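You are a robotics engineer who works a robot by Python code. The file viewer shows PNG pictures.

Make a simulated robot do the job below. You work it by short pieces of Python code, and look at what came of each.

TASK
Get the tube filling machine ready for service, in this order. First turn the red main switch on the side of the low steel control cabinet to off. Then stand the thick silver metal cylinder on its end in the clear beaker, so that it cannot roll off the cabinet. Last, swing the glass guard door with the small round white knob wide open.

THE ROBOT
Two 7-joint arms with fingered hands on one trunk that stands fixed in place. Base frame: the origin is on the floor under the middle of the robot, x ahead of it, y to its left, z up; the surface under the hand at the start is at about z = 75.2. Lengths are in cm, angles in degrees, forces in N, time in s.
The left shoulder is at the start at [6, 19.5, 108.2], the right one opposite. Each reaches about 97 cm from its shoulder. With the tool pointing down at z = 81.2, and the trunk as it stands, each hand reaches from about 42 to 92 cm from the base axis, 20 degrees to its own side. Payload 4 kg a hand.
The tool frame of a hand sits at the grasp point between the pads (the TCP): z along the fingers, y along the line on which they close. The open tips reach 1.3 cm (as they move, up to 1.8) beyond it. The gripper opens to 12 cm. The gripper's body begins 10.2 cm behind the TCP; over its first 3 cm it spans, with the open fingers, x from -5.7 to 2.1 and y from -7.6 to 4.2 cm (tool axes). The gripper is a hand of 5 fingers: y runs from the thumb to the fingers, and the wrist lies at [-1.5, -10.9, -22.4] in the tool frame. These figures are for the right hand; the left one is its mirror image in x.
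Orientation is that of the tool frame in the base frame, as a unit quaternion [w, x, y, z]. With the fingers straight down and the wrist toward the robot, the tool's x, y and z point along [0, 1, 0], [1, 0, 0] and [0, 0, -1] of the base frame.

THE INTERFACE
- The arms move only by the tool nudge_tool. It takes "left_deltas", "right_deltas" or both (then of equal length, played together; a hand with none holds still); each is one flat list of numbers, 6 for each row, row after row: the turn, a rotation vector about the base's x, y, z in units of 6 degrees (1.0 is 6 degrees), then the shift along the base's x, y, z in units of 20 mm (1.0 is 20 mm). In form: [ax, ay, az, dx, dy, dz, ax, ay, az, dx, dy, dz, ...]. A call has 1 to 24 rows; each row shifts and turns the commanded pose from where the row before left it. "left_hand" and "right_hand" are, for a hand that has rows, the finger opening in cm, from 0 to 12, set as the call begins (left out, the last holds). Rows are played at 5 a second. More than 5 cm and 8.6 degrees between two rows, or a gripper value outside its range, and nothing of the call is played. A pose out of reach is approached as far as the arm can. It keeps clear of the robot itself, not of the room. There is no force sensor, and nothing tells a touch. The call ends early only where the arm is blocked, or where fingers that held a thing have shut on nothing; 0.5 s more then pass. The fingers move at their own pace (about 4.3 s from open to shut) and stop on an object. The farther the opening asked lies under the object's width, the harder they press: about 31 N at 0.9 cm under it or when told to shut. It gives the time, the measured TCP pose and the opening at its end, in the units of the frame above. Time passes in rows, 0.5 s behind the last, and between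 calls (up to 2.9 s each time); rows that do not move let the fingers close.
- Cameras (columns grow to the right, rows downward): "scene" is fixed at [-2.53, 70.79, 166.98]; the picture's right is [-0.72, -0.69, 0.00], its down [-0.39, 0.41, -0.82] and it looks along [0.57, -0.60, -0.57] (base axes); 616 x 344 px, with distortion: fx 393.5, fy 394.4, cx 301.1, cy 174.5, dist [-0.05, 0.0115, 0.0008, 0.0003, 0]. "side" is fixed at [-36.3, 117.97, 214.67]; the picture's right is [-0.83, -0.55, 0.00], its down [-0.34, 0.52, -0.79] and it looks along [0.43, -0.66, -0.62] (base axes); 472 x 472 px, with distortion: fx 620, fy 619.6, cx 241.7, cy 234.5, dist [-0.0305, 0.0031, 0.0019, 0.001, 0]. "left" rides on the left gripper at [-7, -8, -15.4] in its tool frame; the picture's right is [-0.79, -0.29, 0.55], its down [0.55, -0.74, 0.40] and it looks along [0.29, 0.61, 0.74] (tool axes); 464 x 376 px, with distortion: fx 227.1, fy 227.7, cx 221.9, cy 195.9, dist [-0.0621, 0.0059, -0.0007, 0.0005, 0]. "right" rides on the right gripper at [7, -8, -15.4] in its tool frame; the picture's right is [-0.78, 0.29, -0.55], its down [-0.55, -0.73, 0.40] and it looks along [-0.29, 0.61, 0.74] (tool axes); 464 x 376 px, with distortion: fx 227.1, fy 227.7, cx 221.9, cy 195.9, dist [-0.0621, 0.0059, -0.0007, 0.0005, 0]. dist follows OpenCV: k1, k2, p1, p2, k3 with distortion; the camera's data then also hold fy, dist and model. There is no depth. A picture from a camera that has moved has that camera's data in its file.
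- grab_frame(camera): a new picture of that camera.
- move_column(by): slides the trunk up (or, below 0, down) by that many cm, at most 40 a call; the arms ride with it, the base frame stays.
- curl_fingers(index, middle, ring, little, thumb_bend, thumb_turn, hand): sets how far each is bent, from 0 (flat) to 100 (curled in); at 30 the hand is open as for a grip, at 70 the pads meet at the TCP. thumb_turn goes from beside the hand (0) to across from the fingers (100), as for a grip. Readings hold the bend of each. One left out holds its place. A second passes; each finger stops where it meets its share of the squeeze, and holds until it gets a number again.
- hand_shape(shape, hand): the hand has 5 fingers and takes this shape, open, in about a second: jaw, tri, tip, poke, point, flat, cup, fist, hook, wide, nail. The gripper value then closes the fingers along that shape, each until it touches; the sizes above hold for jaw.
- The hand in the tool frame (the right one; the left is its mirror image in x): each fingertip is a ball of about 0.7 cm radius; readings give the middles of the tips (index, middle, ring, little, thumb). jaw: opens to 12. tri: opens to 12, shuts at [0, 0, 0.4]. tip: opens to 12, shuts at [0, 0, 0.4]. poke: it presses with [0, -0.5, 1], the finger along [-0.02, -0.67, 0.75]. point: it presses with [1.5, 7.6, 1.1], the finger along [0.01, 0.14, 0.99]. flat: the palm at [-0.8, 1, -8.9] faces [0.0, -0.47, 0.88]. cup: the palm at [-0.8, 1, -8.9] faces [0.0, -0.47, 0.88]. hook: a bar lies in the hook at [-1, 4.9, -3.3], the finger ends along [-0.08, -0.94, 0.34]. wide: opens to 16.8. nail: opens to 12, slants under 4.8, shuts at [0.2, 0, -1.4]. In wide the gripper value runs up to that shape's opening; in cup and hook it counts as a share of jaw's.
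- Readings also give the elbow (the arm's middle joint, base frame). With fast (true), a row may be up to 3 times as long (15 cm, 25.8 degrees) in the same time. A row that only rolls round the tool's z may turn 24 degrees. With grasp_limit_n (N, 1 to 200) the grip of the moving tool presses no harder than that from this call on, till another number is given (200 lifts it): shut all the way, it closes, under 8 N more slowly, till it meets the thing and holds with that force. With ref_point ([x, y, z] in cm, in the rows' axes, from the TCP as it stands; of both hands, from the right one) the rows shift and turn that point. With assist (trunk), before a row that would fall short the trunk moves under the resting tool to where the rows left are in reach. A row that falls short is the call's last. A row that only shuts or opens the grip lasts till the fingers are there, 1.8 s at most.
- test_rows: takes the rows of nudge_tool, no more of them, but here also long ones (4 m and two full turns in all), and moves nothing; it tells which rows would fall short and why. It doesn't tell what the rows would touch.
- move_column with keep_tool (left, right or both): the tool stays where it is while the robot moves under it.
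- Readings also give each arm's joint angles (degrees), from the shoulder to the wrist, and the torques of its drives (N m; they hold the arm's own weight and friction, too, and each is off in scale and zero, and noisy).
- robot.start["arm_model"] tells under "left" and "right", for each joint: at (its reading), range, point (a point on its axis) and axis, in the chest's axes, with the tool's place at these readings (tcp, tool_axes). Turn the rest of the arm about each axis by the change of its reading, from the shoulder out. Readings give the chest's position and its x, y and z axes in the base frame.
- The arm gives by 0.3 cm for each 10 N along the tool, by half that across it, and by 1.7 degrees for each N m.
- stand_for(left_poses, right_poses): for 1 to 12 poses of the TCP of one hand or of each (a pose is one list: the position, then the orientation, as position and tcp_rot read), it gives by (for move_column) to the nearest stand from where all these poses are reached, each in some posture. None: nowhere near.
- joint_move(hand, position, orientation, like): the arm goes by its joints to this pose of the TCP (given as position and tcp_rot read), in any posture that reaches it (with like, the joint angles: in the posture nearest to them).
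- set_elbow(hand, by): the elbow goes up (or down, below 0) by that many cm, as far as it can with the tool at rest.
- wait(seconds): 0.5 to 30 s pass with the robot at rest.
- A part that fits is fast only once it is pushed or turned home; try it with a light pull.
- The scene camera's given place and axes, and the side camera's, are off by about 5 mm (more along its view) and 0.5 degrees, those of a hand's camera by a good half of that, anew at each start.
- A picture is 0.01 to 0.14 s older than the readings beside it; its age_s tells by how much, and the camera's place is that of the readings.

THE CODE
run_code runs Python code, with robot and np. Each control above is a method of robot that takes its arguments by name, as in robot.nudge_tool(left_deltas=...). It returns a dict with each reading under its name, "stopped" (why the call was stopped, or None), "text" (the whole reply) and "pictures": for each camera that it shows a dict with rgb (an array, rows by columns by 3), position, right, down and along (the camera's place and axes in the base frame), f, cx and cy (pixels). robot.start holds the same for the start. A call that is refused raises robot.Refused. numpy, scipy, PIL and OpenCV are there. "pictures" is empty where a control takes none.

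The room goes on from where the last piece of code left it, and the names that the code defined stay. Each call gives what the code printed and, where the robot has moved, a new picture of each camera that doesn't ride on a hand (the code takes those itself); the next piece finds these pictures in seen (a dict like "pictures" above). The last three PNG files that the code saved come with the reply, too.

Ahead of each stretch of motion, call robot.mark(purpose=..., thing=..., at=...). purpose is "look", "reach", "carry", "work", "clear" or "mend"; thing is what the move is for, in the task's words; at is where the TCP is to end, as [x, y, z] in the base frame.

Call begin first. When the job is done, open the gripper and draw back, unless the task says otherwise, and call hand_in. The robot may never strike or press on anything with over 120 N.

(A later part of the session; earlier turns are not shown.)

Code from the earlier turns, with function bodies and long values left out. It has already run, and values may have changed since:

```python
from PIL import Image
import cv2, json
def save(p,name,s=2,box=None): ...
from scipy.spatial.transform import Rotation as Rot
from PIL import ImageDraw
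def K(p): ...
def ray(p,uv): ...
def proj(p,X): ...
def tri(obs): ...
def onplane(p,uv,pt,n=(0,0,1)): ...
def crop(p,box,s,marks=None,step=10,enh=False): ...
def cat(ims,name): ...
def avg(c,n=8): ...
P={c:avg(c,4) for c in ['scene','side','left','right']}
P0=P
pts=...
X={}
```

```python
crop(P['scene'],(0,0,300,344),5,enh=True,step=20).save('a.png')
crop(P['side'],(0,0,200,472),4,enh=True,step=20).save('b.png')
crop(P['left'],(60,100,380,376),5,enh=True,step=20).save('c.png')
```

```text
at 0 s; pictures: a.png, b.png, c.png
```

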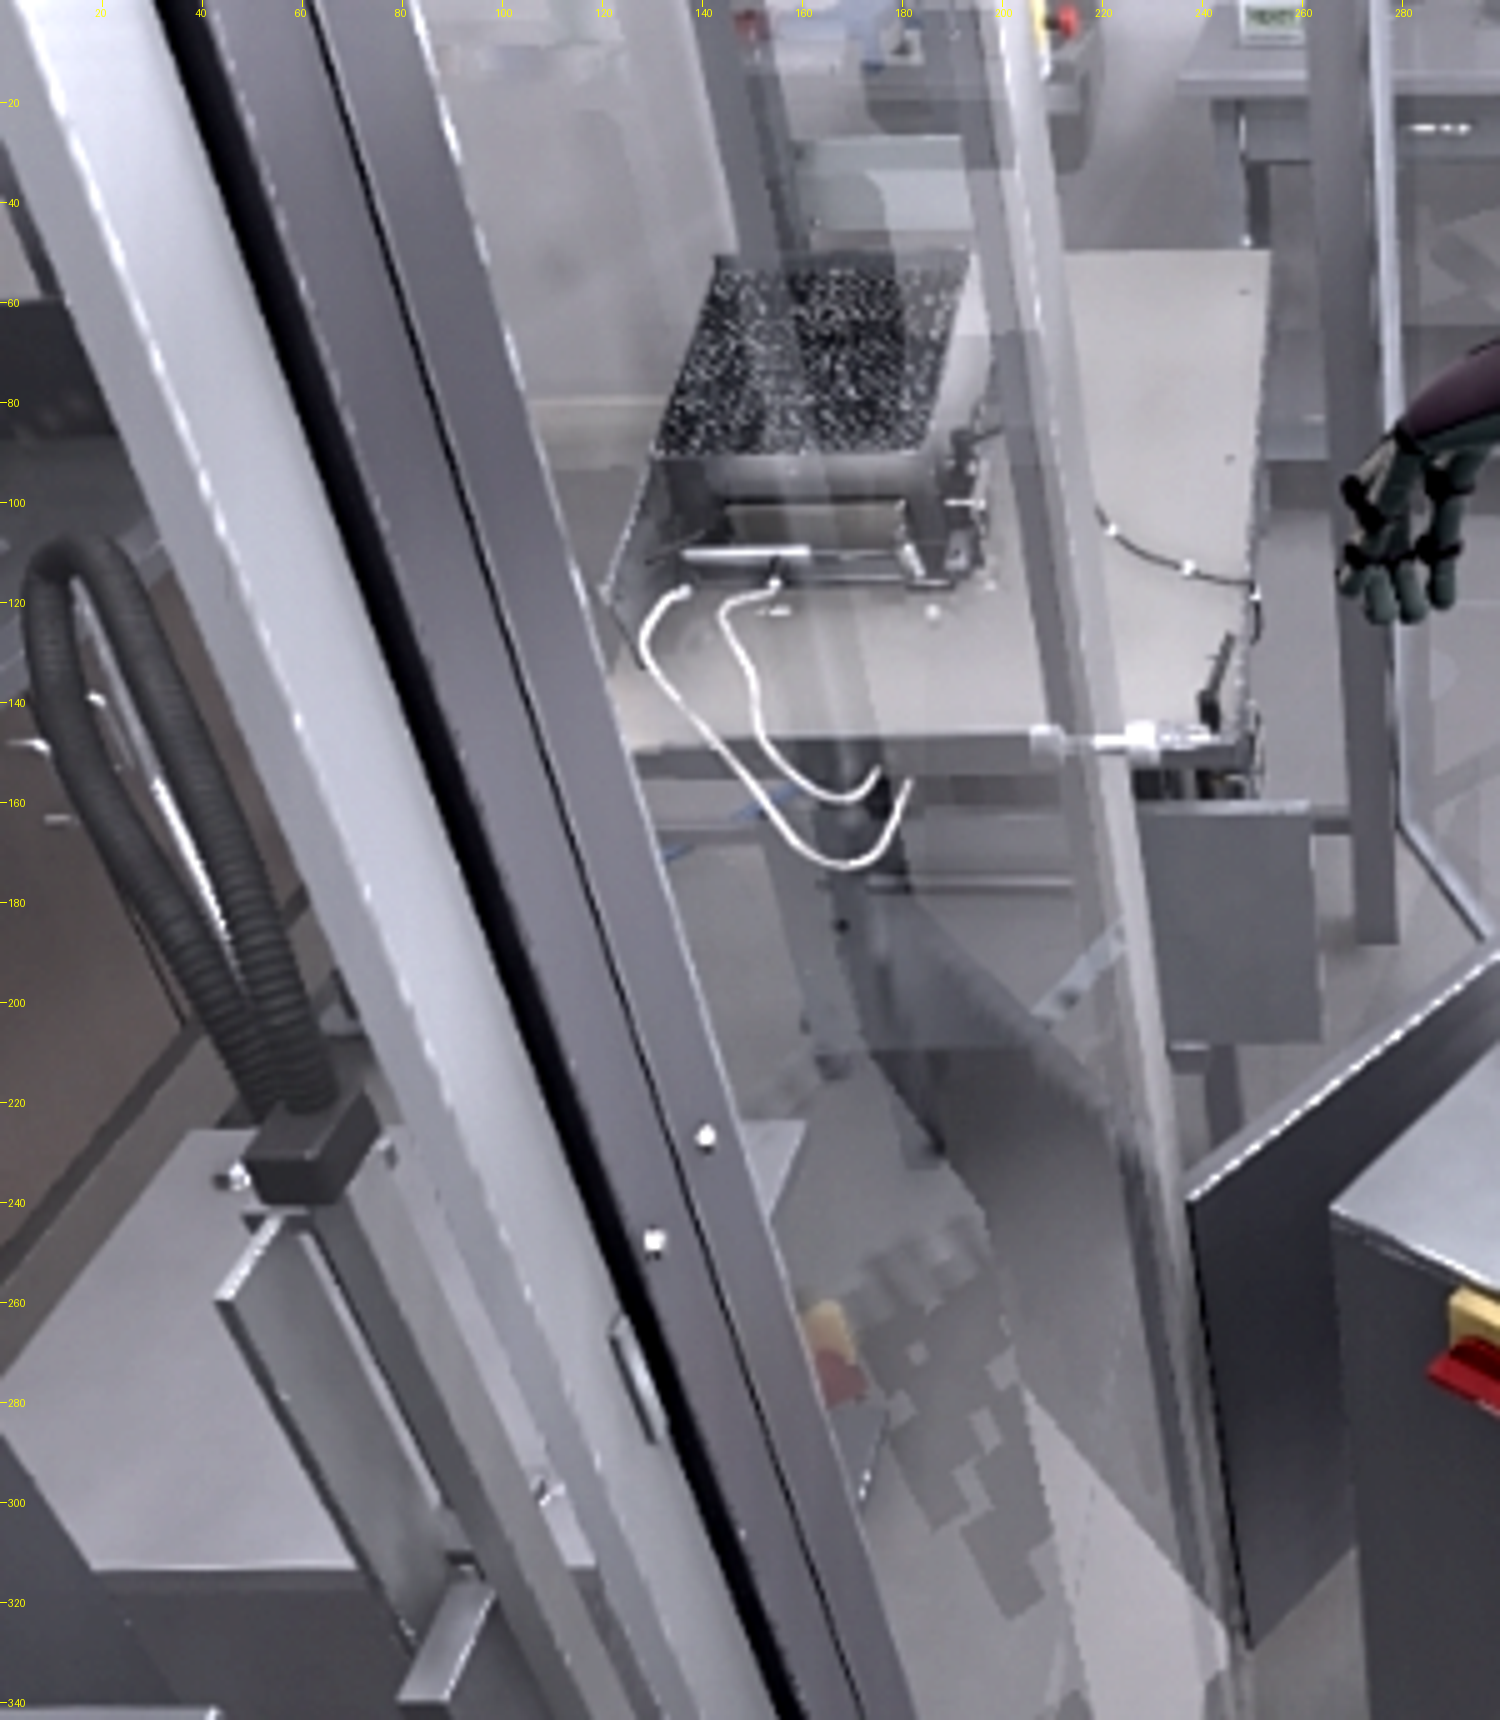

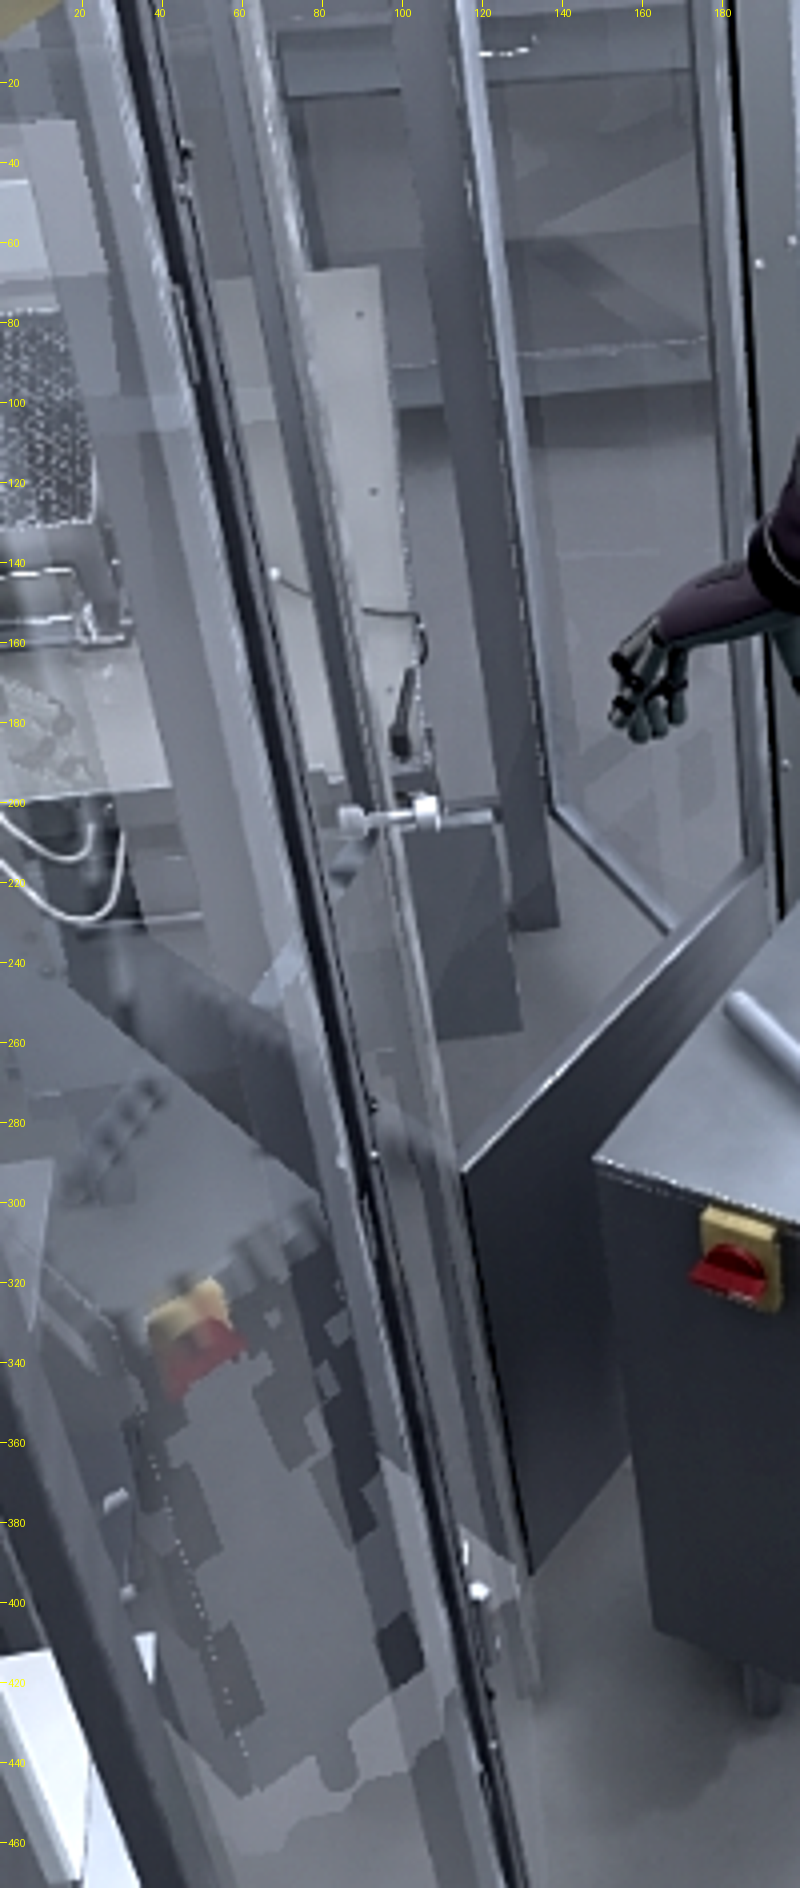

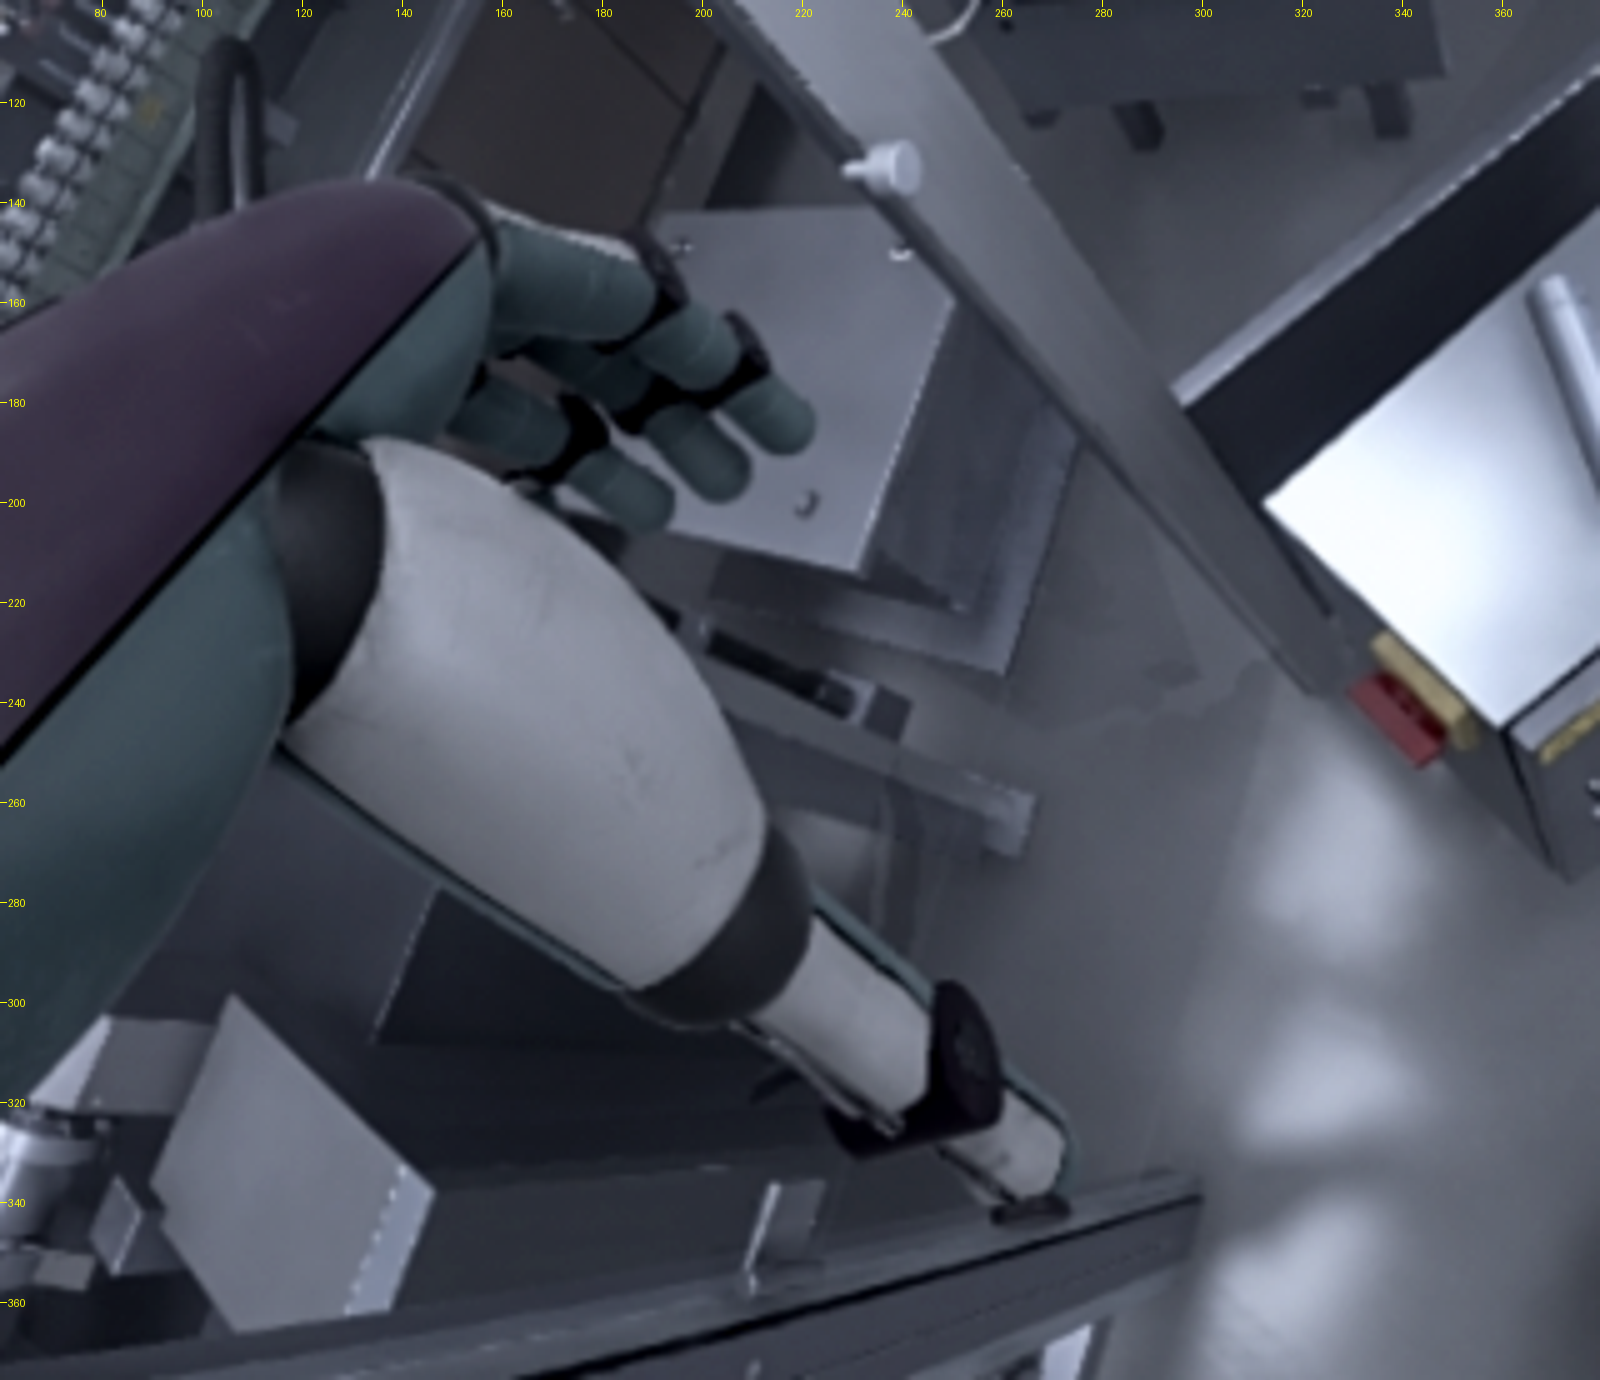

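```python
pts2={'s1':dict(scene=(140.7,227),side=(93,275.5),left=(209.5,355.5)),
's2':dict(scene=(130.3,248),side=(93,288.5),left=(210,373.5)),
'hingeT':dict(scene=(124,263),side=(90.5,298)),
'hingeB':dict(scene=(131,287),side=(93,314)),
'panelTL':dict(scene=(237.5,239.5),side=(115.5,292),left=(296.5,181),right=(80.5,176)),
}
for k,v in pts2.items():
    X[k],e=tri([(P[c],uv) for c,uv in v.items()]);print(k,X[k],e)
def vline(obs):
    A=[];b=[]
    for p,uv in obs:
        o,d=ray(p,uv);n=np.array([-d[1],d[0]]);n/=np.linalg.norm(n);A.append(n);b.append(n@o[:2])
    A=np.array(A);x=np.linalg.lstsq(A,b,rcond=None)[0];return x,A@x-b
print('thin',vline([(P['scene'],(62,0)),(P['scene'],(172,343)),(P['left'],(170,374)),(P['left'],(299,339))]))
print('right edge',vline([(P['scene'],(83,0)),(P['scene'],(183,343)),(P['left'],(140,367)),(P['left'],(230,351))]))
print('floor',onplane(P['left'],(299,339),0),onplane(P['left'],(322,238),0),onplane(P['left'],(294,333),0),onplane(P['side'],(133,423),0))
def az(p,uv):
    o,d=ray(p,uv);return np.degrees(np.arctan2(d[1],d[0]))
for uv in [(62,0),(172,343),(83,0),(183,343),(36,0),(158,343),(124,263),(131,287),(202,0),(224,150),(236,235)]: print(uv,az(P['scene'],uv))
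print('reflect',tri([(P['scene'],(167,259.5)),(P['side'],(52,319))]))
print('reflect knob',tri([(P['scene'],(206,148.5)),(P['side'],(84.8,204.8))]))
```

```text
s1 [ 49.12  46.22 115.14] [array([51. , 12.9]), array([14.3,  9.9]), array([-65.5, -37.5])]
s2 [ 46.95  48.77 113.78] [array([57.5, 10.2]), array([14.4, 10.9]), array([-68.1, -38. ])]
hingeT [ 36.17  61.78 130.64] [array([0.1, 0.7]), array([-0.2, -0.4])]
hingeB [ 36.15  62.01 126.4 ] [array([0.2, 0.5]), array([-0.1, -0.3])]
panelTL [87.39 11.02 65.24] [array([-1.6, -0.4]), array([-0.1, -0.4]), array([0.8, 0. ]), array([-0.6,  1.1])]
thin (array([40.93, 57.97]), array([ 0.  , -0.  , -0.03,  0.03]))
right edge (array([42.84, 55.46]), array([ 0.04, -0.04,  0.19, -0.19]))
floor [40.88 57.05  0.  ] [84.31 17.37  0.  ] [44.51 58.34 -0.  ] [82.76 17.8   0.  ]
(62, 0) -16.43886926552055
(172, 343) -16.437793539780305
(83, 0) -18.71331820869911
(183, 343) -18.62508372273455
(36, 0) -13.745697184140402
(158, 343) -13.77708334810368
(124, 263) -13.125425791261929
(131, 287) -12.799727655337982
(202, 0) -33.12177302976716
(224, 150) -33.55420175857102
(236, 235) -33.731834371912356
reflect (array([89.42, 36.84, 72.75]), [array([0. , 0.2]), array([-0.1, -0.2])])
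reflect knob (array([ 85.16,  18.8 , 108.1 ]), [array([-0.2,  0.4]), array([ 0.1, -0.4])])
at 0 s; pictures: none, as the robot has not moved
```

```python
dn=np.array([0.69,0.72,0]);dp=np.array([80.6,18.1,110])
for c,uv in [('side',(48,338)),('side',(60,448)),('side',(100,425)),('side',(130,395)),('side',(113,300)),('side',(60,0)),('side',(105,245)),('scene',(167,270)),('scene',(210,340)),('scene',(245,325)),('scene',(236,235)),('scene',(202,0)),('scene',(224,150)),('left',(210,355)),('left',(214,337))]:
    print(c,uv,onplane(P[c],uv,dp,dn))
crop(P['side'],(20,330,160,472),8,enh=True,step=20).save('a.png')
crop(P['left'],(130,290,330,376),8,enh=True,step=20).save('b.png')
crop(P['right'],(0,0,140,240),6,enh=True,step=20).save('c.png')
```

```text
side (48, 338) [ -0.38  95.7  172.41]
side (60, 448) [ -5.86 100.96 166.35]
side (100, 425) [ 12.77  83.11 133.36]
side (130, 395) [76.25 22.27 27.81]
side (113, 300) [76.74 21.8  75.65]
side (60, 0) [ 75.57  22.92 170.72]
side (105, 245) [83.46 15.36 90.96]
scene (167, 270) [ 42.48  54.63 118.84]
scene (210, 340) [51.16 46.32 80.5 ]
scene (245, 325) [85.19 13.7  17.58]
scene (236, 235) [90.3   8.81 63.88]
scene (202, 0) [ 85.66  13.25 147.92]
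scene (224, 150) [ 88.89  10.16 102.38]
left (210, 355) [42.6  54.52 87.08]
left (214, 337) [46.07 51.2  88.06]
at 0 s; pictures: a.png, b.png, c.png
```

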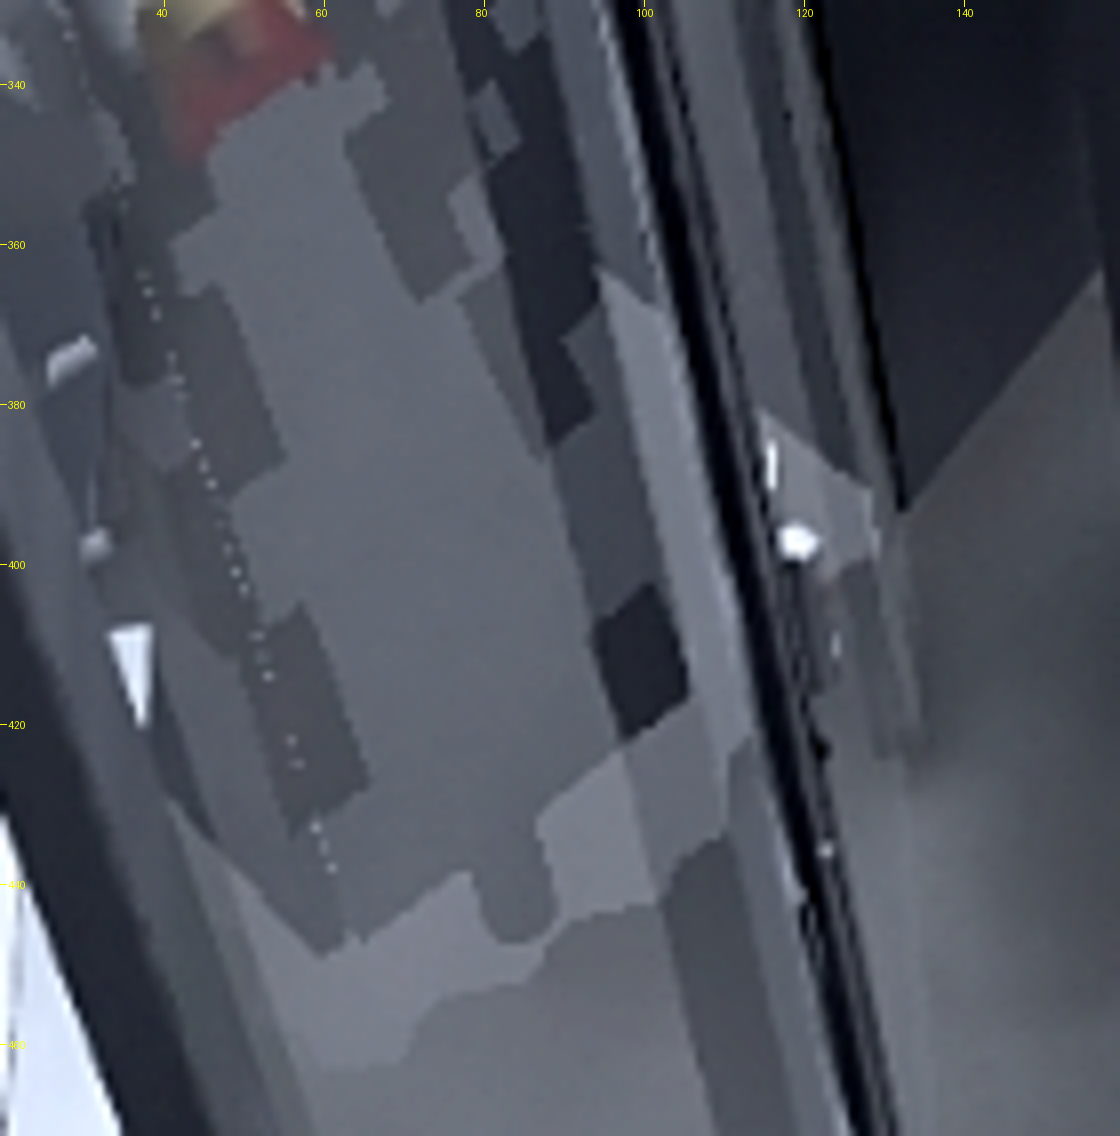

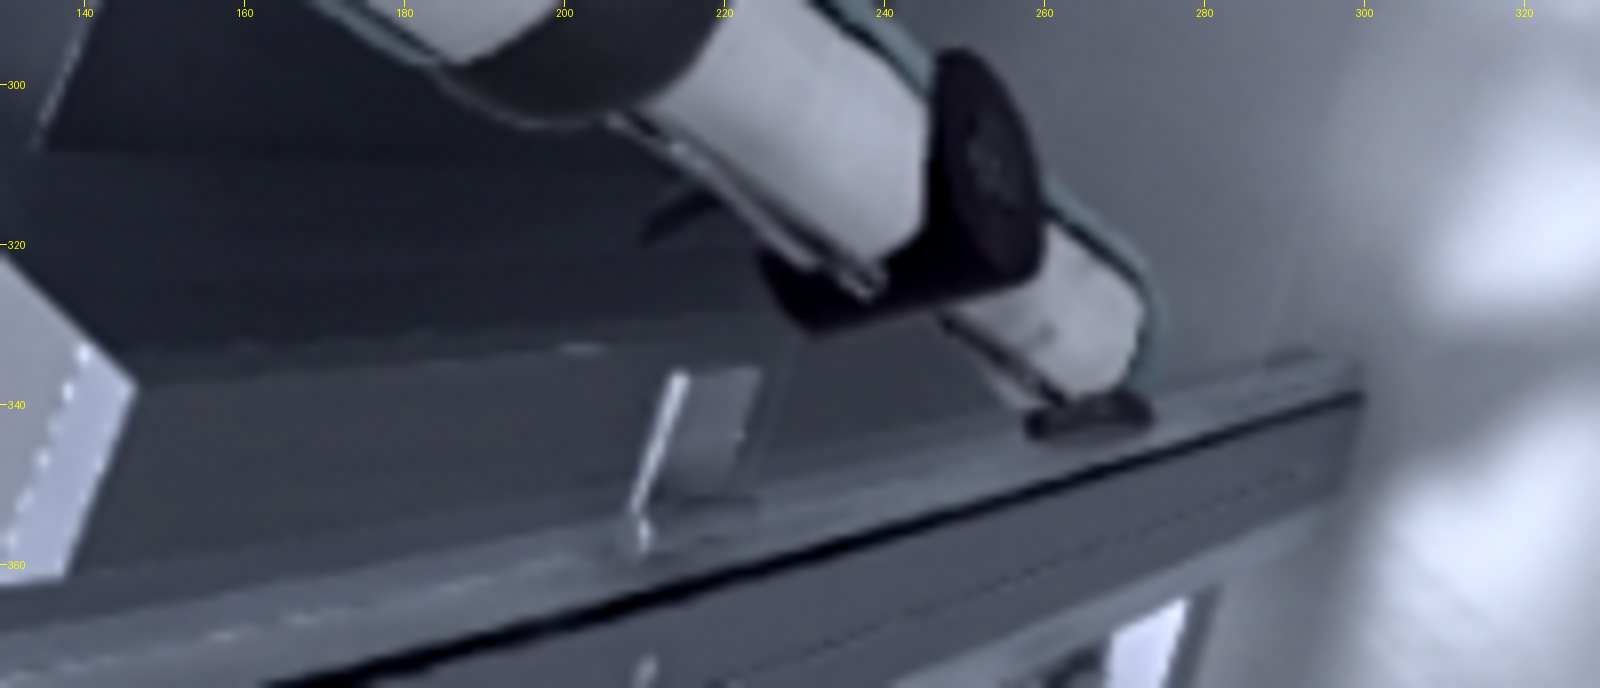

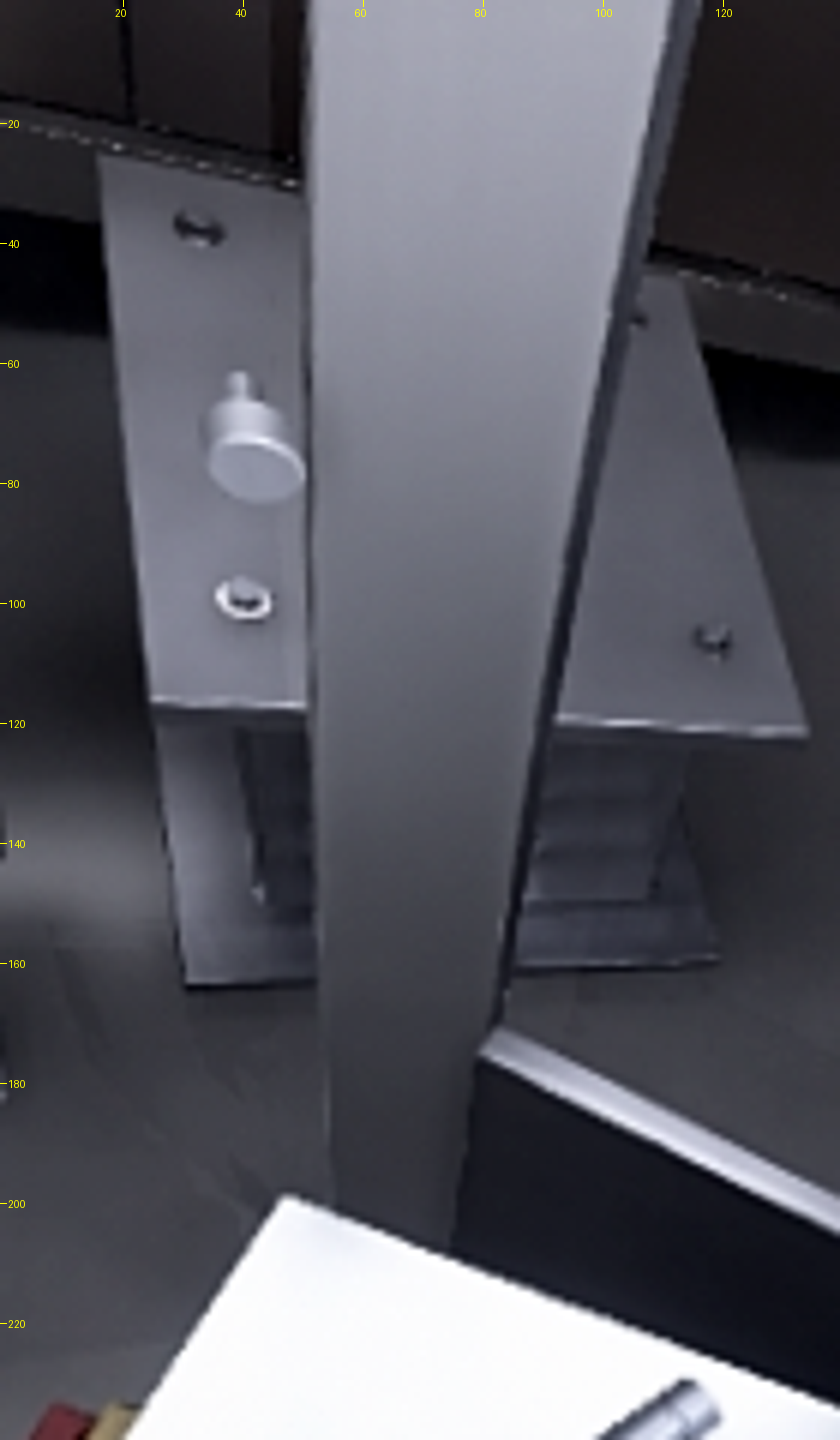

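```python
from scipy.optimize import least_squares
AM=robot.start['arm_model']
def fk(h,q,chest=(0.17,-0.05,107.99)):
    m=AM[h];R=np.eye(3);t=np.zeros(3);pts=[];axs=[]
    for i in range(7):
        p=np.array(m['point'][i]);a=np.array(m['axis'][i]);a=a/np.linalg.norm(a)
        pts.append(R@p+t);axs.append(R@a)
        Ri=Rot.from_rotvec(a*np.radians(q[i]-m['at'][i])).as_matrix()
        t=R@(p-Ri@p)+t;R=R@Ri
    c=np.array(chest)
    return R@np.array(m['tcp'])+t+c,R@np.array(m['tool_axes']).T,np.array(pts)+c,np.array(axs)
def ik(h,pos,R,q0,chest,elbow=None,w=0.002,we=0.01):
    lo,hi=np.array(AM[h]['range']).T
    def f(q):
        p,Rq,pts,_=fk(h,q,chest)
        r=[p-pos,Rot.from_matrix(Rq@R.T).as_rotvec()*30,w*(q-q0)]
        if elbow is not None:r.append(we*(pts[3]-elbow))
        return np.concatenate(r)
    s=least_squares(f,np.clip(q0,lo+1.1,hi-1.1),bounds=(lo+1,hi-1))
    return s.x,np.linalg.norm(s.fun[:6])
def quat(R):
    x,y,z,w=Rot.from_matrix(R).as_quat();return [float(w),float(x),float(y),float(z)]
def mat(q): return Rot.from_quat([q[1],q[2],q[3],q[0]]).as_matrix()
def rot(ax,deg):
    ax=np.array(ax,float);return Rot.from_rotvec(ax/np.linalg.norm(ax)*np.radians(deg)).as_matrix()
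print(fk('left',[0]*7)[2:],fk('left',[0]*7)[:2])
print('platform corner',tri([(P['scene'],(391,334)),(P['side'],(273,347))]))
print('platform front',onplane(P['side'],(273,347),90),onplane(P['scene'],(391,334),90),onplane(P['scene'],(474,235),90),onplane(P['side'],(380,326),90),onplane(P['side'],(385,398),90))
print('head',onplane(P['side'],(382,108),[0,3,0],(0,1,0)),onplane(P['side'],(445,80),[0,3,0],(0,1,0)),onplane(P['side'],(428,53),[0,-3,0],(0,1,0)),onplane(P['side'],(424,97),[0,2,0],(0,1,0)))
print('estop',tri([(P['left'],(426,344.5)),(P['side'],(280.5,438.5))]))
print('base front',onplane(P['left'],(403,324),30),onplane(P['left'],(440,308),30),onplane(P['left'],(386,358),30))
print('door bottom',onplane(P['left'],(228.5,333),dp,dn),onplane(P['left'],(224,351),dp,dn),onplane(P['left'],(290,318),dp,dn))
P['scene']=avg('scene',24);P['side']=avg('side',24)
cat([crop(P['scene'],(284,256,312,288),24,enh=True),crop(P['side'],(170,299,198,331),24,enh=True)],'a.png')
```

```text
(array([[  6.07,  13.7 ,  92.41],
       [  6.06,  19.4 , 108.03],
       [  6.04,  23.02, 117.95],
       [  9.79,  31.48, 141.13],
       [  6.02,  35.36, 151.75],
       [  5.99,  49.71, 172.12],
       [  5.98,  52.1 , 178.71]]), array([[-0.  ,  0.34,  0.94],
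       [ 0.  ,  0.94, -0.34],
       [ 0.  , -0.34, -0.94],
       [ 0.  ,  0.94, -0.34],
       [ 0.  , -0.34, -0.94],
       [ 0.  ,  0.94, -0.34],
       [ 0.  , -0.34, -0.94]])) (array([ 10.75,  56.66, 195.57]), array([[ 0.  , -0.8 ,  0.6 ],
       [ 0.94,  0.21,  0.27],
       [-0.34,  0.56,  0.75]]))
platform corner (array([18.45, 19.74, 87.94]), [array([-0.7,  0.3]), array([ 0.6, -0.3])])
platform front [17.63 21.52 90.  ] [17.82 20.9  90.  ] [ 17.81 -21.8   90.  ] [-2.9  -1.11 90.  ] [-13.65  20.46  90.  ]
head [  4.48   3.   155.26] [ -7.22   3.   164.5 ] [ -1.23  -3.   166.58] [ -3.54   2.   159.53]
estop (array([22.01,  5.12, 24.  ]), [array([-0.2, -0.1]), array([ 0.2, -0. ])])
base front [30.96  8.02 30.  ] [30.88 -5.79 30.  ] [23.32 19.81 30.  ]
door bottom [46.56 50.72 81.13] [42.82 54.3  80.37] [49.27 48.13 28.51]
at 0 s; pictures: a.png
```

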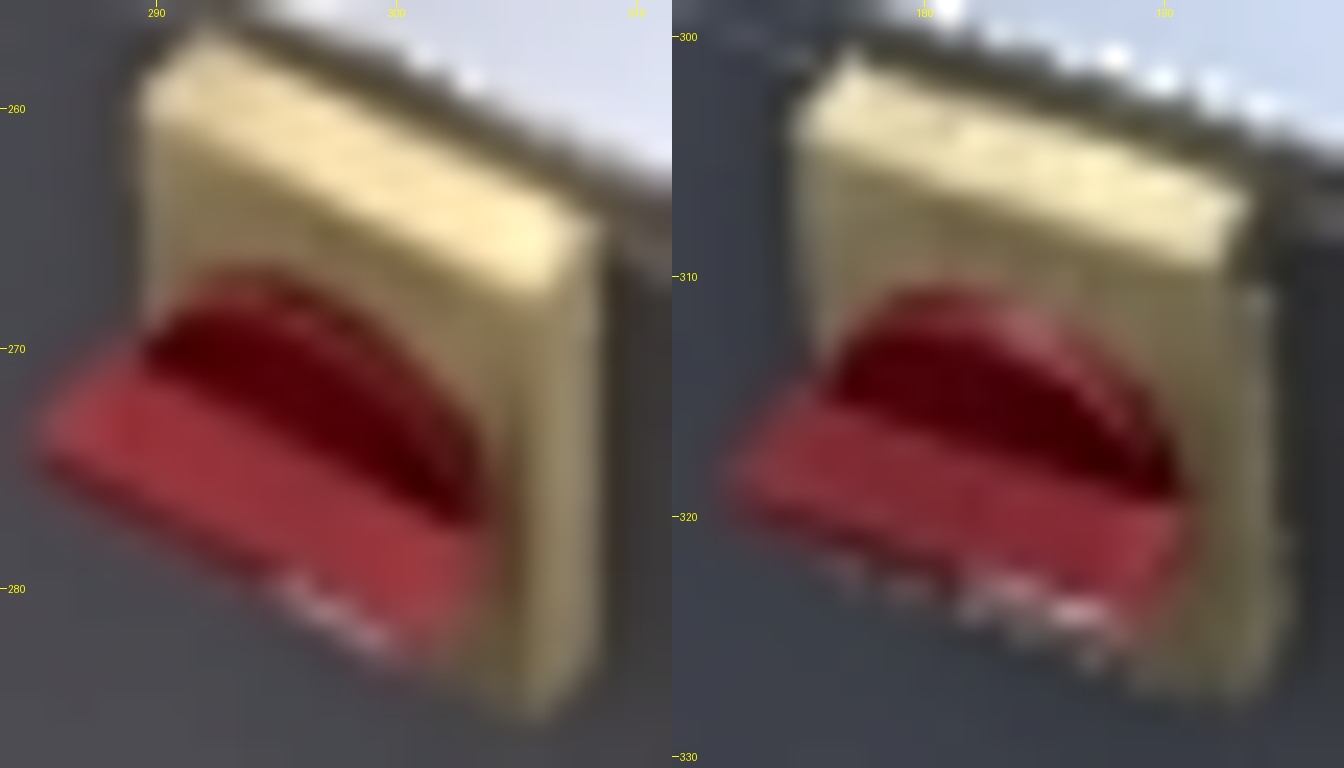

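```python
cams=['scene','side','left','right']
def adj(p,d):
    q=dict(p);R=Rot.from_rotvec(np.radians(d[:3])).as_matrix()
    for k in ['right','down','along']:q[k]=R@np.array(p[k])
    q['position']=np.array(p['position'])+d[3:];return q
obs={k:v for k,v in pts.items() if k not in['cabNR']};obs['panelTL']=pts2['panelTL']
keys=list(obs)
def f(x):
    r=[];C={c:adj(P0[c],x[6*i:6*i+6]) for i,c in enumerate(cams)}
    for i,c in enumerate(cams):
        s=1 if i<2 else .55
        r+=list(x[6*i:6*i+3]/(.35*s))+list(x[6*i+3:6*i+6]/(.4*s))
    for j,k in enumerate(keys):
        Y=x[24+3*j:27+3*j]
        for c,uv in obs[k].items(): r+=list((proj(C[c],Y)[0]-uv)/(0.9 if k in('cylfar','cylnear','rim','panelTL') else 0.45))
        if k.startswith('cab'): r.append((Y[2]-75.2)/0.15)
    return np.array(r)
s=least_squares(f,np.concatenate([np.zeros(24)]+[X[k] for k in keys]))
D={c:s.x[6*i:6*i+6] for i,c in enumerate(cams)};print(D,s.cost)
XB={k:s.x[24+3*j:27+3*j] for j,k in enumerate(keys)}
for k in XB:print(k,XB[k])
n=np.array([-0.182,0.983,0]);n/=np.linalg.norm(n);u=np.array([n[1],-n[0],0]);Z=np.array([0,0,1.])
def frame(z,y):
    z=np.array(z,float);z/=np.linalg.norm(z);y=np.array(y,float);y-=z*(y@z);y/=np.linalg.norm(y);return np.array([np.cross(y,z),y,z]).T
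gl=lambda p:(dp-p)@dn/np.linalg.norm(dn)
sw=np.array([57.5,11.9,69.3])
rng=np.random.default_rng(0)
for dz in[-20,-30,-40]:
  ch=np.array([0.17,-0.05,107.99+dz])
  for phi in[20]:
    R0=frame(-n*np.cos(np.radians(phi))+u*np.sin(np.radians(phi)),Z)
    for el in [(20,50,108+dz),(15,35,140+dz)]:
      q=np.array([10,60,21,80,-30,-20,31.])
      for a in[0,30,60,90]:
        q,e=ik('left',sw,rot(n,a)@R0,q,ch,elbow=np.array(el));pp=fk('left',q,ch)[2]
        print(dz,a,q.round(0),round(e,2),'el',pp[3].round(0),'wr',pp[5].round(0),'glass',round(gl(pp[3]),1),round(gl(pp[5]),1))
```

```text
{'scene': array([ 0.01, -0.23,  0.2 ,  0.11,  0.18,  0.05]), 'side': array([-0.1 , -0.11,  0.08,  0.09, -0.15, -0.1 ]), 'left': array([ 0.11,  0.  , -0.13,  0.05,  0.03, -0.07]), 'right': array([-0.03,  0.12,  0.13, -0.11, -0.04,  0.19])} 9.29660535198059
cabFL [71.97 10.93 75.24]
cabNL [53.13  7.47 75.12]
cylnear [59.97 -5.17 76.84]
cylfar [73.08 -9.77 77.06]
rim [ 63.83 -25.5   84.95]
plateTF [60.98 10.51 73.99]
plateTN [54.9   9.35 73.86]
hF [60.43 13.18 70.21]
hN [54.5  12.03 70.13]
knobface [ 78.37  15.7  110.13]
knobroot [ 80.63  18.19 110.39]
panelTL [87.46 11.17 65.68]
-20 0 [  55.   74.   29.  109. -110.  -83.   -1.] 0.0 el [27. 48. 85.] wr [47. 32. 58.] glass 15.6 12.9
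-20 30 [ 63.  69.  38. 123. -93. -63.  12.] 0.0 el [23. 50. 87.] wr [43. 31. 63.] glass 16.4 16.7
-20 60 [ 69.  63.  51. 131. -68. -40.  22.] 0.0 el [20. 52. 91.] wr [41. 31. 69.] glass 17.5 18.0
-20 90 [ 69.  56.  61. 130. -35. -17.  27.] 0.0 el [20. 51. 96.] wr [43. 31. 76.] glass 18.2 16.7
-20 0 [  31.   66.    3.  109.  -93. -107.   -6.] 0.0 el [35. 39. 92.] wr [47. 32. 58.] glass 16.2 12.9
-20 30 [ 28.  57.   2. 123. -74. -96.  16.] 0.0 el [34. 39. 98.] wr [43. 31. 63.] glass 17.3 16.7
-20 60 [ 26.  47.   5. 131. -60. -77.  39.] 0.0 el [ 32.  38. 104.] wr [41. 31. 69.] glass 19.5 18.0
-20 90 [ 23.  38.   6. 132. -57. -53.  68.] 0.0 el [ 29.  37. 109.] wr [43. 31. 76.] glass 22.4 16.7
-30 0 [  62.   65.   42.  120. -106.  -74.    2.] 0.0 el [24. 50. 80.] wr [47. 32. 58.] glass 16.3 12.9
-30 30 [ 72.  62.  55. 132. -85. -51.  13.] 0.0 el [19. 52. 81.] wr [43. 31. 63.] glass 18.0 16.7
-30 60 [ 78.  58.  72. 137. -51. -28.  16.] 0.0 el [16. 53. 84.] wr [41. 31. 69.] glass 19.6 18.0
-30 90 [ 74.  46.  77. 130. -17.  -9.  22.] 0.0 el [17. 50. 92.] wr [43. 31. 76.] glass 21.1 16.7
-30 0 [  29.   51.    6.  120.  -87. -104.   -1.] 0.0 el [32. 39. 91.] wr [47. 32. 58.] glass 18.2 12.9
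-30 30 [ 25.  42.   6. 132. -69. -92.  21.] 0.0 el [30. 38. 97.] wr [43. 31. 63.] glass 20.9 16.7
-30 60 [ 23.  31.   8. 137. -56. -71.  47.] 0.0 el [ 26.  36. 102.] wr [41. 31. 69.] glass 24.7 18.0
-30 90 [ 21.  22.   9. 136. -59. -46.  80.] 0.0 el [ 22.  35. 105.] wr [43. 31. 76.] glass 28.2 16.7
-40 0 [  70.   61.   60.  126. -101.  -62.    7.] 0.0 el [20. 52. 73.] wr [47. 32. 58.] glass 17.8 12.9
-40 30 [ 80.  62.  78. 137. -74. -36.  12.] 0.0 el [15. 53. 72.] wr [43. 31. 63.] glass 19.8 16.7
-40 60 [ 83.  54.  92. 136. -29. -18.   9.] 0.0 el [13. 53. 78.] wr [41. 31. 69.] glass 21.7 18.0
-40 90 [ 80.  35.  91. 127.  -8.  -1.  28.] 0.0 el [13. 47. 88.] wr [43. 31. 76.] glass 25.4 16.7
-40 0 [  28.   37.   10.  127.  -80. -101.    6.] 0.0 el [28. 38. 89.] wr [47. 32. 58.] glass 22.1 12.9
-40 30 [ 24.  26.  11. 136. -63. -85.  30.] 0.0 el [23. 36. 94.] wr [43. 31. 63.] glass 26.3 16.7
-40 60 [ 23.  15.  13. 139. -54. -62.  58.] 0.0 el [18. 35. 98.] wr [41. 31. 69.] glass 31.2 18.0
-40 90 [ 23.   9.  15. 136. -68. -39.  97.] 0.0 el [15. 34. 99.] wr [43. 31. 76.] glass 34.2 16.7
at 0 s; pictures: none, as the robot has not moved
```

```python
C0={c:adj(P0[c],D[c]) for c in cams}
cab=XB['cabNL']
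for c,uv in[('scene',(305.5,285.3)),('side',(193,327.5))]: print('plate bottom',onplane(C0[c],uv,cab+1.55*n,n))
ca=XB['cylfar']-XB['cylnear'];ca[2]=0;print(np.linalg.norm(ca));ca/=np.linalg.norm(ca)
cy=np.cross(Z,ca)
g=XB['cylfar']-2.6*ca;g[2]=77.3
for dz in[-30,-36]:
    ch=np.array([0.17,-0.05,107.99+dz]);q=np.array(AM['right']['at'])
    Rg=frame(-Z,cy)
    for a,p,yaw in[(0,g,0),(30,g+[-2,0,6],0),(60,g+[-5,0,14],0),(90,[64,-25.6,100],0),(90,[64,-25.6,87],0),(90,[64,-25.6,87],-15)]:
        R=rot(Z,yaw)@rot(cy,-a)@Rg
        q,e=ik('right',np.array(p),R,q,ch);pp=fk('right',q,ch)[2]
        print(dz,a,q.round(0),round(e,2),'el',pp[3].round(0),'wr',pp[5].round(0),R[:,2].round(2))
H=np.array([42,55.2,110.2]);kn=np.array([79,16.4,110.2])
for dz in[-30,-36,-42]:
    ch=np.array([0.17,-0.05,107.99+dz]);q=np.array([10,40,21,60,-30,20,100.])
    Rk=frame(dn,[dn[1],-dn[0],0])
    for th in range(0,91,10):
        Rz=rot(Z,-th)
        q,e=ik('left',H+Rz@(kn-H),Rz@Rk,q,ch);pp=fk('left',q,ch)[2]
        print(dz,th,q.round(0),round(e,2),'el',pp[3].round(0),'wr',pp[5].round(0),'el-door',round((H-pp[3])@(Rz@dn),1))
```

```text
plate bottom [54.99  9.39 65.64]
plate bottom [55.    9.39 65.57]
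13.887718866692582
-30 0 [  2.  44.  29.  59.  -9.  65. -53.] 0.0 el [ 33. -27. 100.] wr [ 68. -20. 100.] [ 0.  0. -1.]
-30 30 [ -4.  21.  21.  93. -20.  31. -52.] 0.0 el [ 22. -28. 109.] wr [ 56. -16. 103.] [ 0.47 -0.17 -0.87]
-30 60 [  49.   20.   78.  121. -113.   26.   13.] 0.01 el [ 17. -38. 106.] wr [ 44. -13. 104.] [ 0.82 -0.29 -0.5 ]
-30 90 [  84.   47.  107.  127. -149.   28.   -1.] 0.0 el [ 12. -51.  93.] wr [ 39. -28. 102.] [ 0.94 -0.33  0.  ]
-30 90 [  79.   76.   96.  136. -163.   40.  -18.] 0.0 el [ 16. -53.  75.] wr [ 39. -28.  89.] [ 0.94 -0.33  0.  ]
-30 90 [  67.   81.   99.  136. -163.   67.  -21.] 2.02 el [ 23. -50.  74.] wr [ 39. -23.  91.] [ 0.83 -0.56  0.  ]
-36 0 [ -2.  44.  28.  48. -10.  74. -51.] 0.0 el [ 33. -25.  95.] wr [ 68. -20. 100.] [ 0.  0. -1.]
-36 30 [ -5.  20.  23.  85. -20.  40. -52.] 0.0 el [ 21. -28. 103.] wr [ 56. -16. 103.] [ 0.47 -0.17 -0.87]
-36 60 [ -7.   4.  19. 114. -79.  13.  -7.] 0.01 el [ 12. -30. 106.] wr [ 44. -13. 104.] [ 0.82 -0.29 -0.5 ]
-36 90 [ 24. -12.  31. 120. -36. -18. -69.] 0.0 el [  3. -28. 106.] wr [ 39. -28. 102.] [ 0.94 -0.33  0.  ]
-36 90 [ 27.  -5.  31. 132. -22. -35. -90.] 0.0 el [  7. -30. 106.] wr [ 39. -28.  89.] [ 0.94 -0.33  0.  ]
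-36 90 [  22.   -1.   38.  125.   23.  -36. -128.] 0.0 el [  9. -30. 106.] wr [ 39. -22.  89.] [ 0.83 -0.56  0.  ]
-30 0 [  8.  35.  58.  64.  61. -50. 156.] 0.0 el [ 28.  29. 104.] wr [ 56.   8. 112.] el-door 28.7
-30 10 [ 15.  24.  63.  81.  67. -46. 163.] 0.0 el [ 22.  31. 107.] wr [ 47.   6. 112.] el-door 30.3
-30 20 [ 22.   7.  65.  95.  78. -34. 169.] 0.0 el [ 13.  30. 111.] wr [ 39.   6. 112.] el-door 36.9
-30 30 [ 12. -13.  46. 107.  98. -13. 165.] 0.0 el [  1.  28. 112.] wr [ 30.   7. 112.] el-door 46.7
-30 40 [-29. -23.  12. 118. 120. -11. 139.] 0.0 el [ -3.  35. 108.] wr [ 22.  10. 112.] el-door 47.0
-30 50 [-56. -35.  -4. 125. 131. -19. 123.] 0.0 el [ -3.  44. 102.] wr [ 14.  14. 112.] el-door 44.5
-30 60 [-71. -49.  -5. 129. 140. -30. 114.] 0.0 el [-1. 50. 95.] wr [  8.  20. 112.] el-door 40.6
-30 70 [-82. -60.  -2. 129. 148. -43. 110.] 0.0 el [ 2. 53. 88.] wr [  2.  26. 112.] el-door 35.6
-30 80 [-89. -67.   4. 125. 157. -55. 107.] 0.0 el [ 5. 54. 84.] wr [ -2.  33. 112.] el-door 30.0
-30 90 [-97. -70.  10. 118. 163. -67. 110.] 0.0 el [ 9. 54. 82.] wr [ -5.  42. 112.] el-door 23.0
-36 0 [  5.  39.  67.  52.  61. -53. 142.] 0.0 el [30. 27. 97.] wr [ 56.   8. 112.] el-door 28.6
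-36 10 [ 15.  30.  74.  71.  69. -52. 148.] 0.0 el [ 25.  31. 100.] wr [ 47.   6. 112.] el-door 28.3
-36 20 [ 31.  22.  90.  85.  77. -48. 151.] 0.0 el [ 19.  34. 102.] wr [ 39.   6. 112.] el-door 29.9
-36 30 [ 46.  29. 118.  97.  79. -54. 147.] 0.0 el [19. 38. 99.] wr [ 30.   7. 112.] el-door 26.7
-36 40 [ 51.  36. 136. 106.  84. -60. 144.] 0.0 el [20. 42. 96.] wr [ 22.  10. 112.] el-door 23.3
-36 50 [ 33.  50. 146. 111.  81. -80. 140.] 0.82 el [28. 39. 92.] wr [ 15.  13. 112.] el-door 12.8
-36 60 [ 13.  48. 146. 108.  80. -97. 144.] 7.02 el [30. 31. 95.] wr [  7.  12. 114.] el-door 6.0
-36 70 [ -11.   43.  146.  104.   79. -114.  150.] 11.57 el [ 27.  23. 100.] wr [ -4.  13. 115.] el-door 0.8
-36 80 [ -21.   33.  146.   95.   89. -114.  154.] 15.24 el [ 21.  23. 104.] wr [-12.  18. 117.] el-door -0.4
-36 90 [ -35.   23.  146.   84.   96. -114.  156.] 17.93 el [ 14.  23. 106.] wr [-19.  27. 118.] el-door -1.7
-42 0 [ -3.  45.  79.  34.  55. -56. 125.] 0.0 el [31. 23. 91.] wr [ 56.   8. 112.] el-door 30.7
-42 10 [  9.  38.  86.  58.  64. -59. 133.] 0.0 el [28. 29. 92.] wr [ 47.   6. 112.] el-door 26.8
-42 20 [ 21.  33.  99.  73.  71. -60. 136.] 0.0 el [25. 33. 93.] wr [ 39.   6. 112.] el-door 25.3
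-42 30 [ 32.  34. 117.  85.  77. -63. 136.] 0.0 el [23. 36. 92.] wr [ 30.   7. 112.] el-door 23.2
-42 40 [ 37.  38. 133.  94.  82. -69. 135.] 0.0 el [23. 38. 90.] wr [ 22.  10. 112.] el-door 20.2
-42 50 [ 33.  44. 146.  99.  85. -79. 133.] 0.02 el [26. 38. 88.] wr [ 14.  14. 112.] el-door 14.9
-42 60 [ 15.  41. 146.  93.  85. -92. 135.] 5.97 el [27. 32. 92.] wr [  8.  13. 115.] el-door 9.4
-42 70 [ -12.   37.  146.   87.   80. -112.  138.] 10.53 el [24. 24. 96.] wr [ -3.  15. 117.] el-door 4.0
-42 80 [ -22.   27.  146.   74.   88. -114.  139.] 13.64 el [18. 24. 99.] wr [-11.  21. 121.] el-door 3.1
-42 90 [ -32.   16.  146.   58.   94. -114.  136.] 15.86 el [ 11.  26. 100.] wr [-16.  31. 123.] el-door 2.7
at 0 s; pictures: none, as the robot has not moved
```

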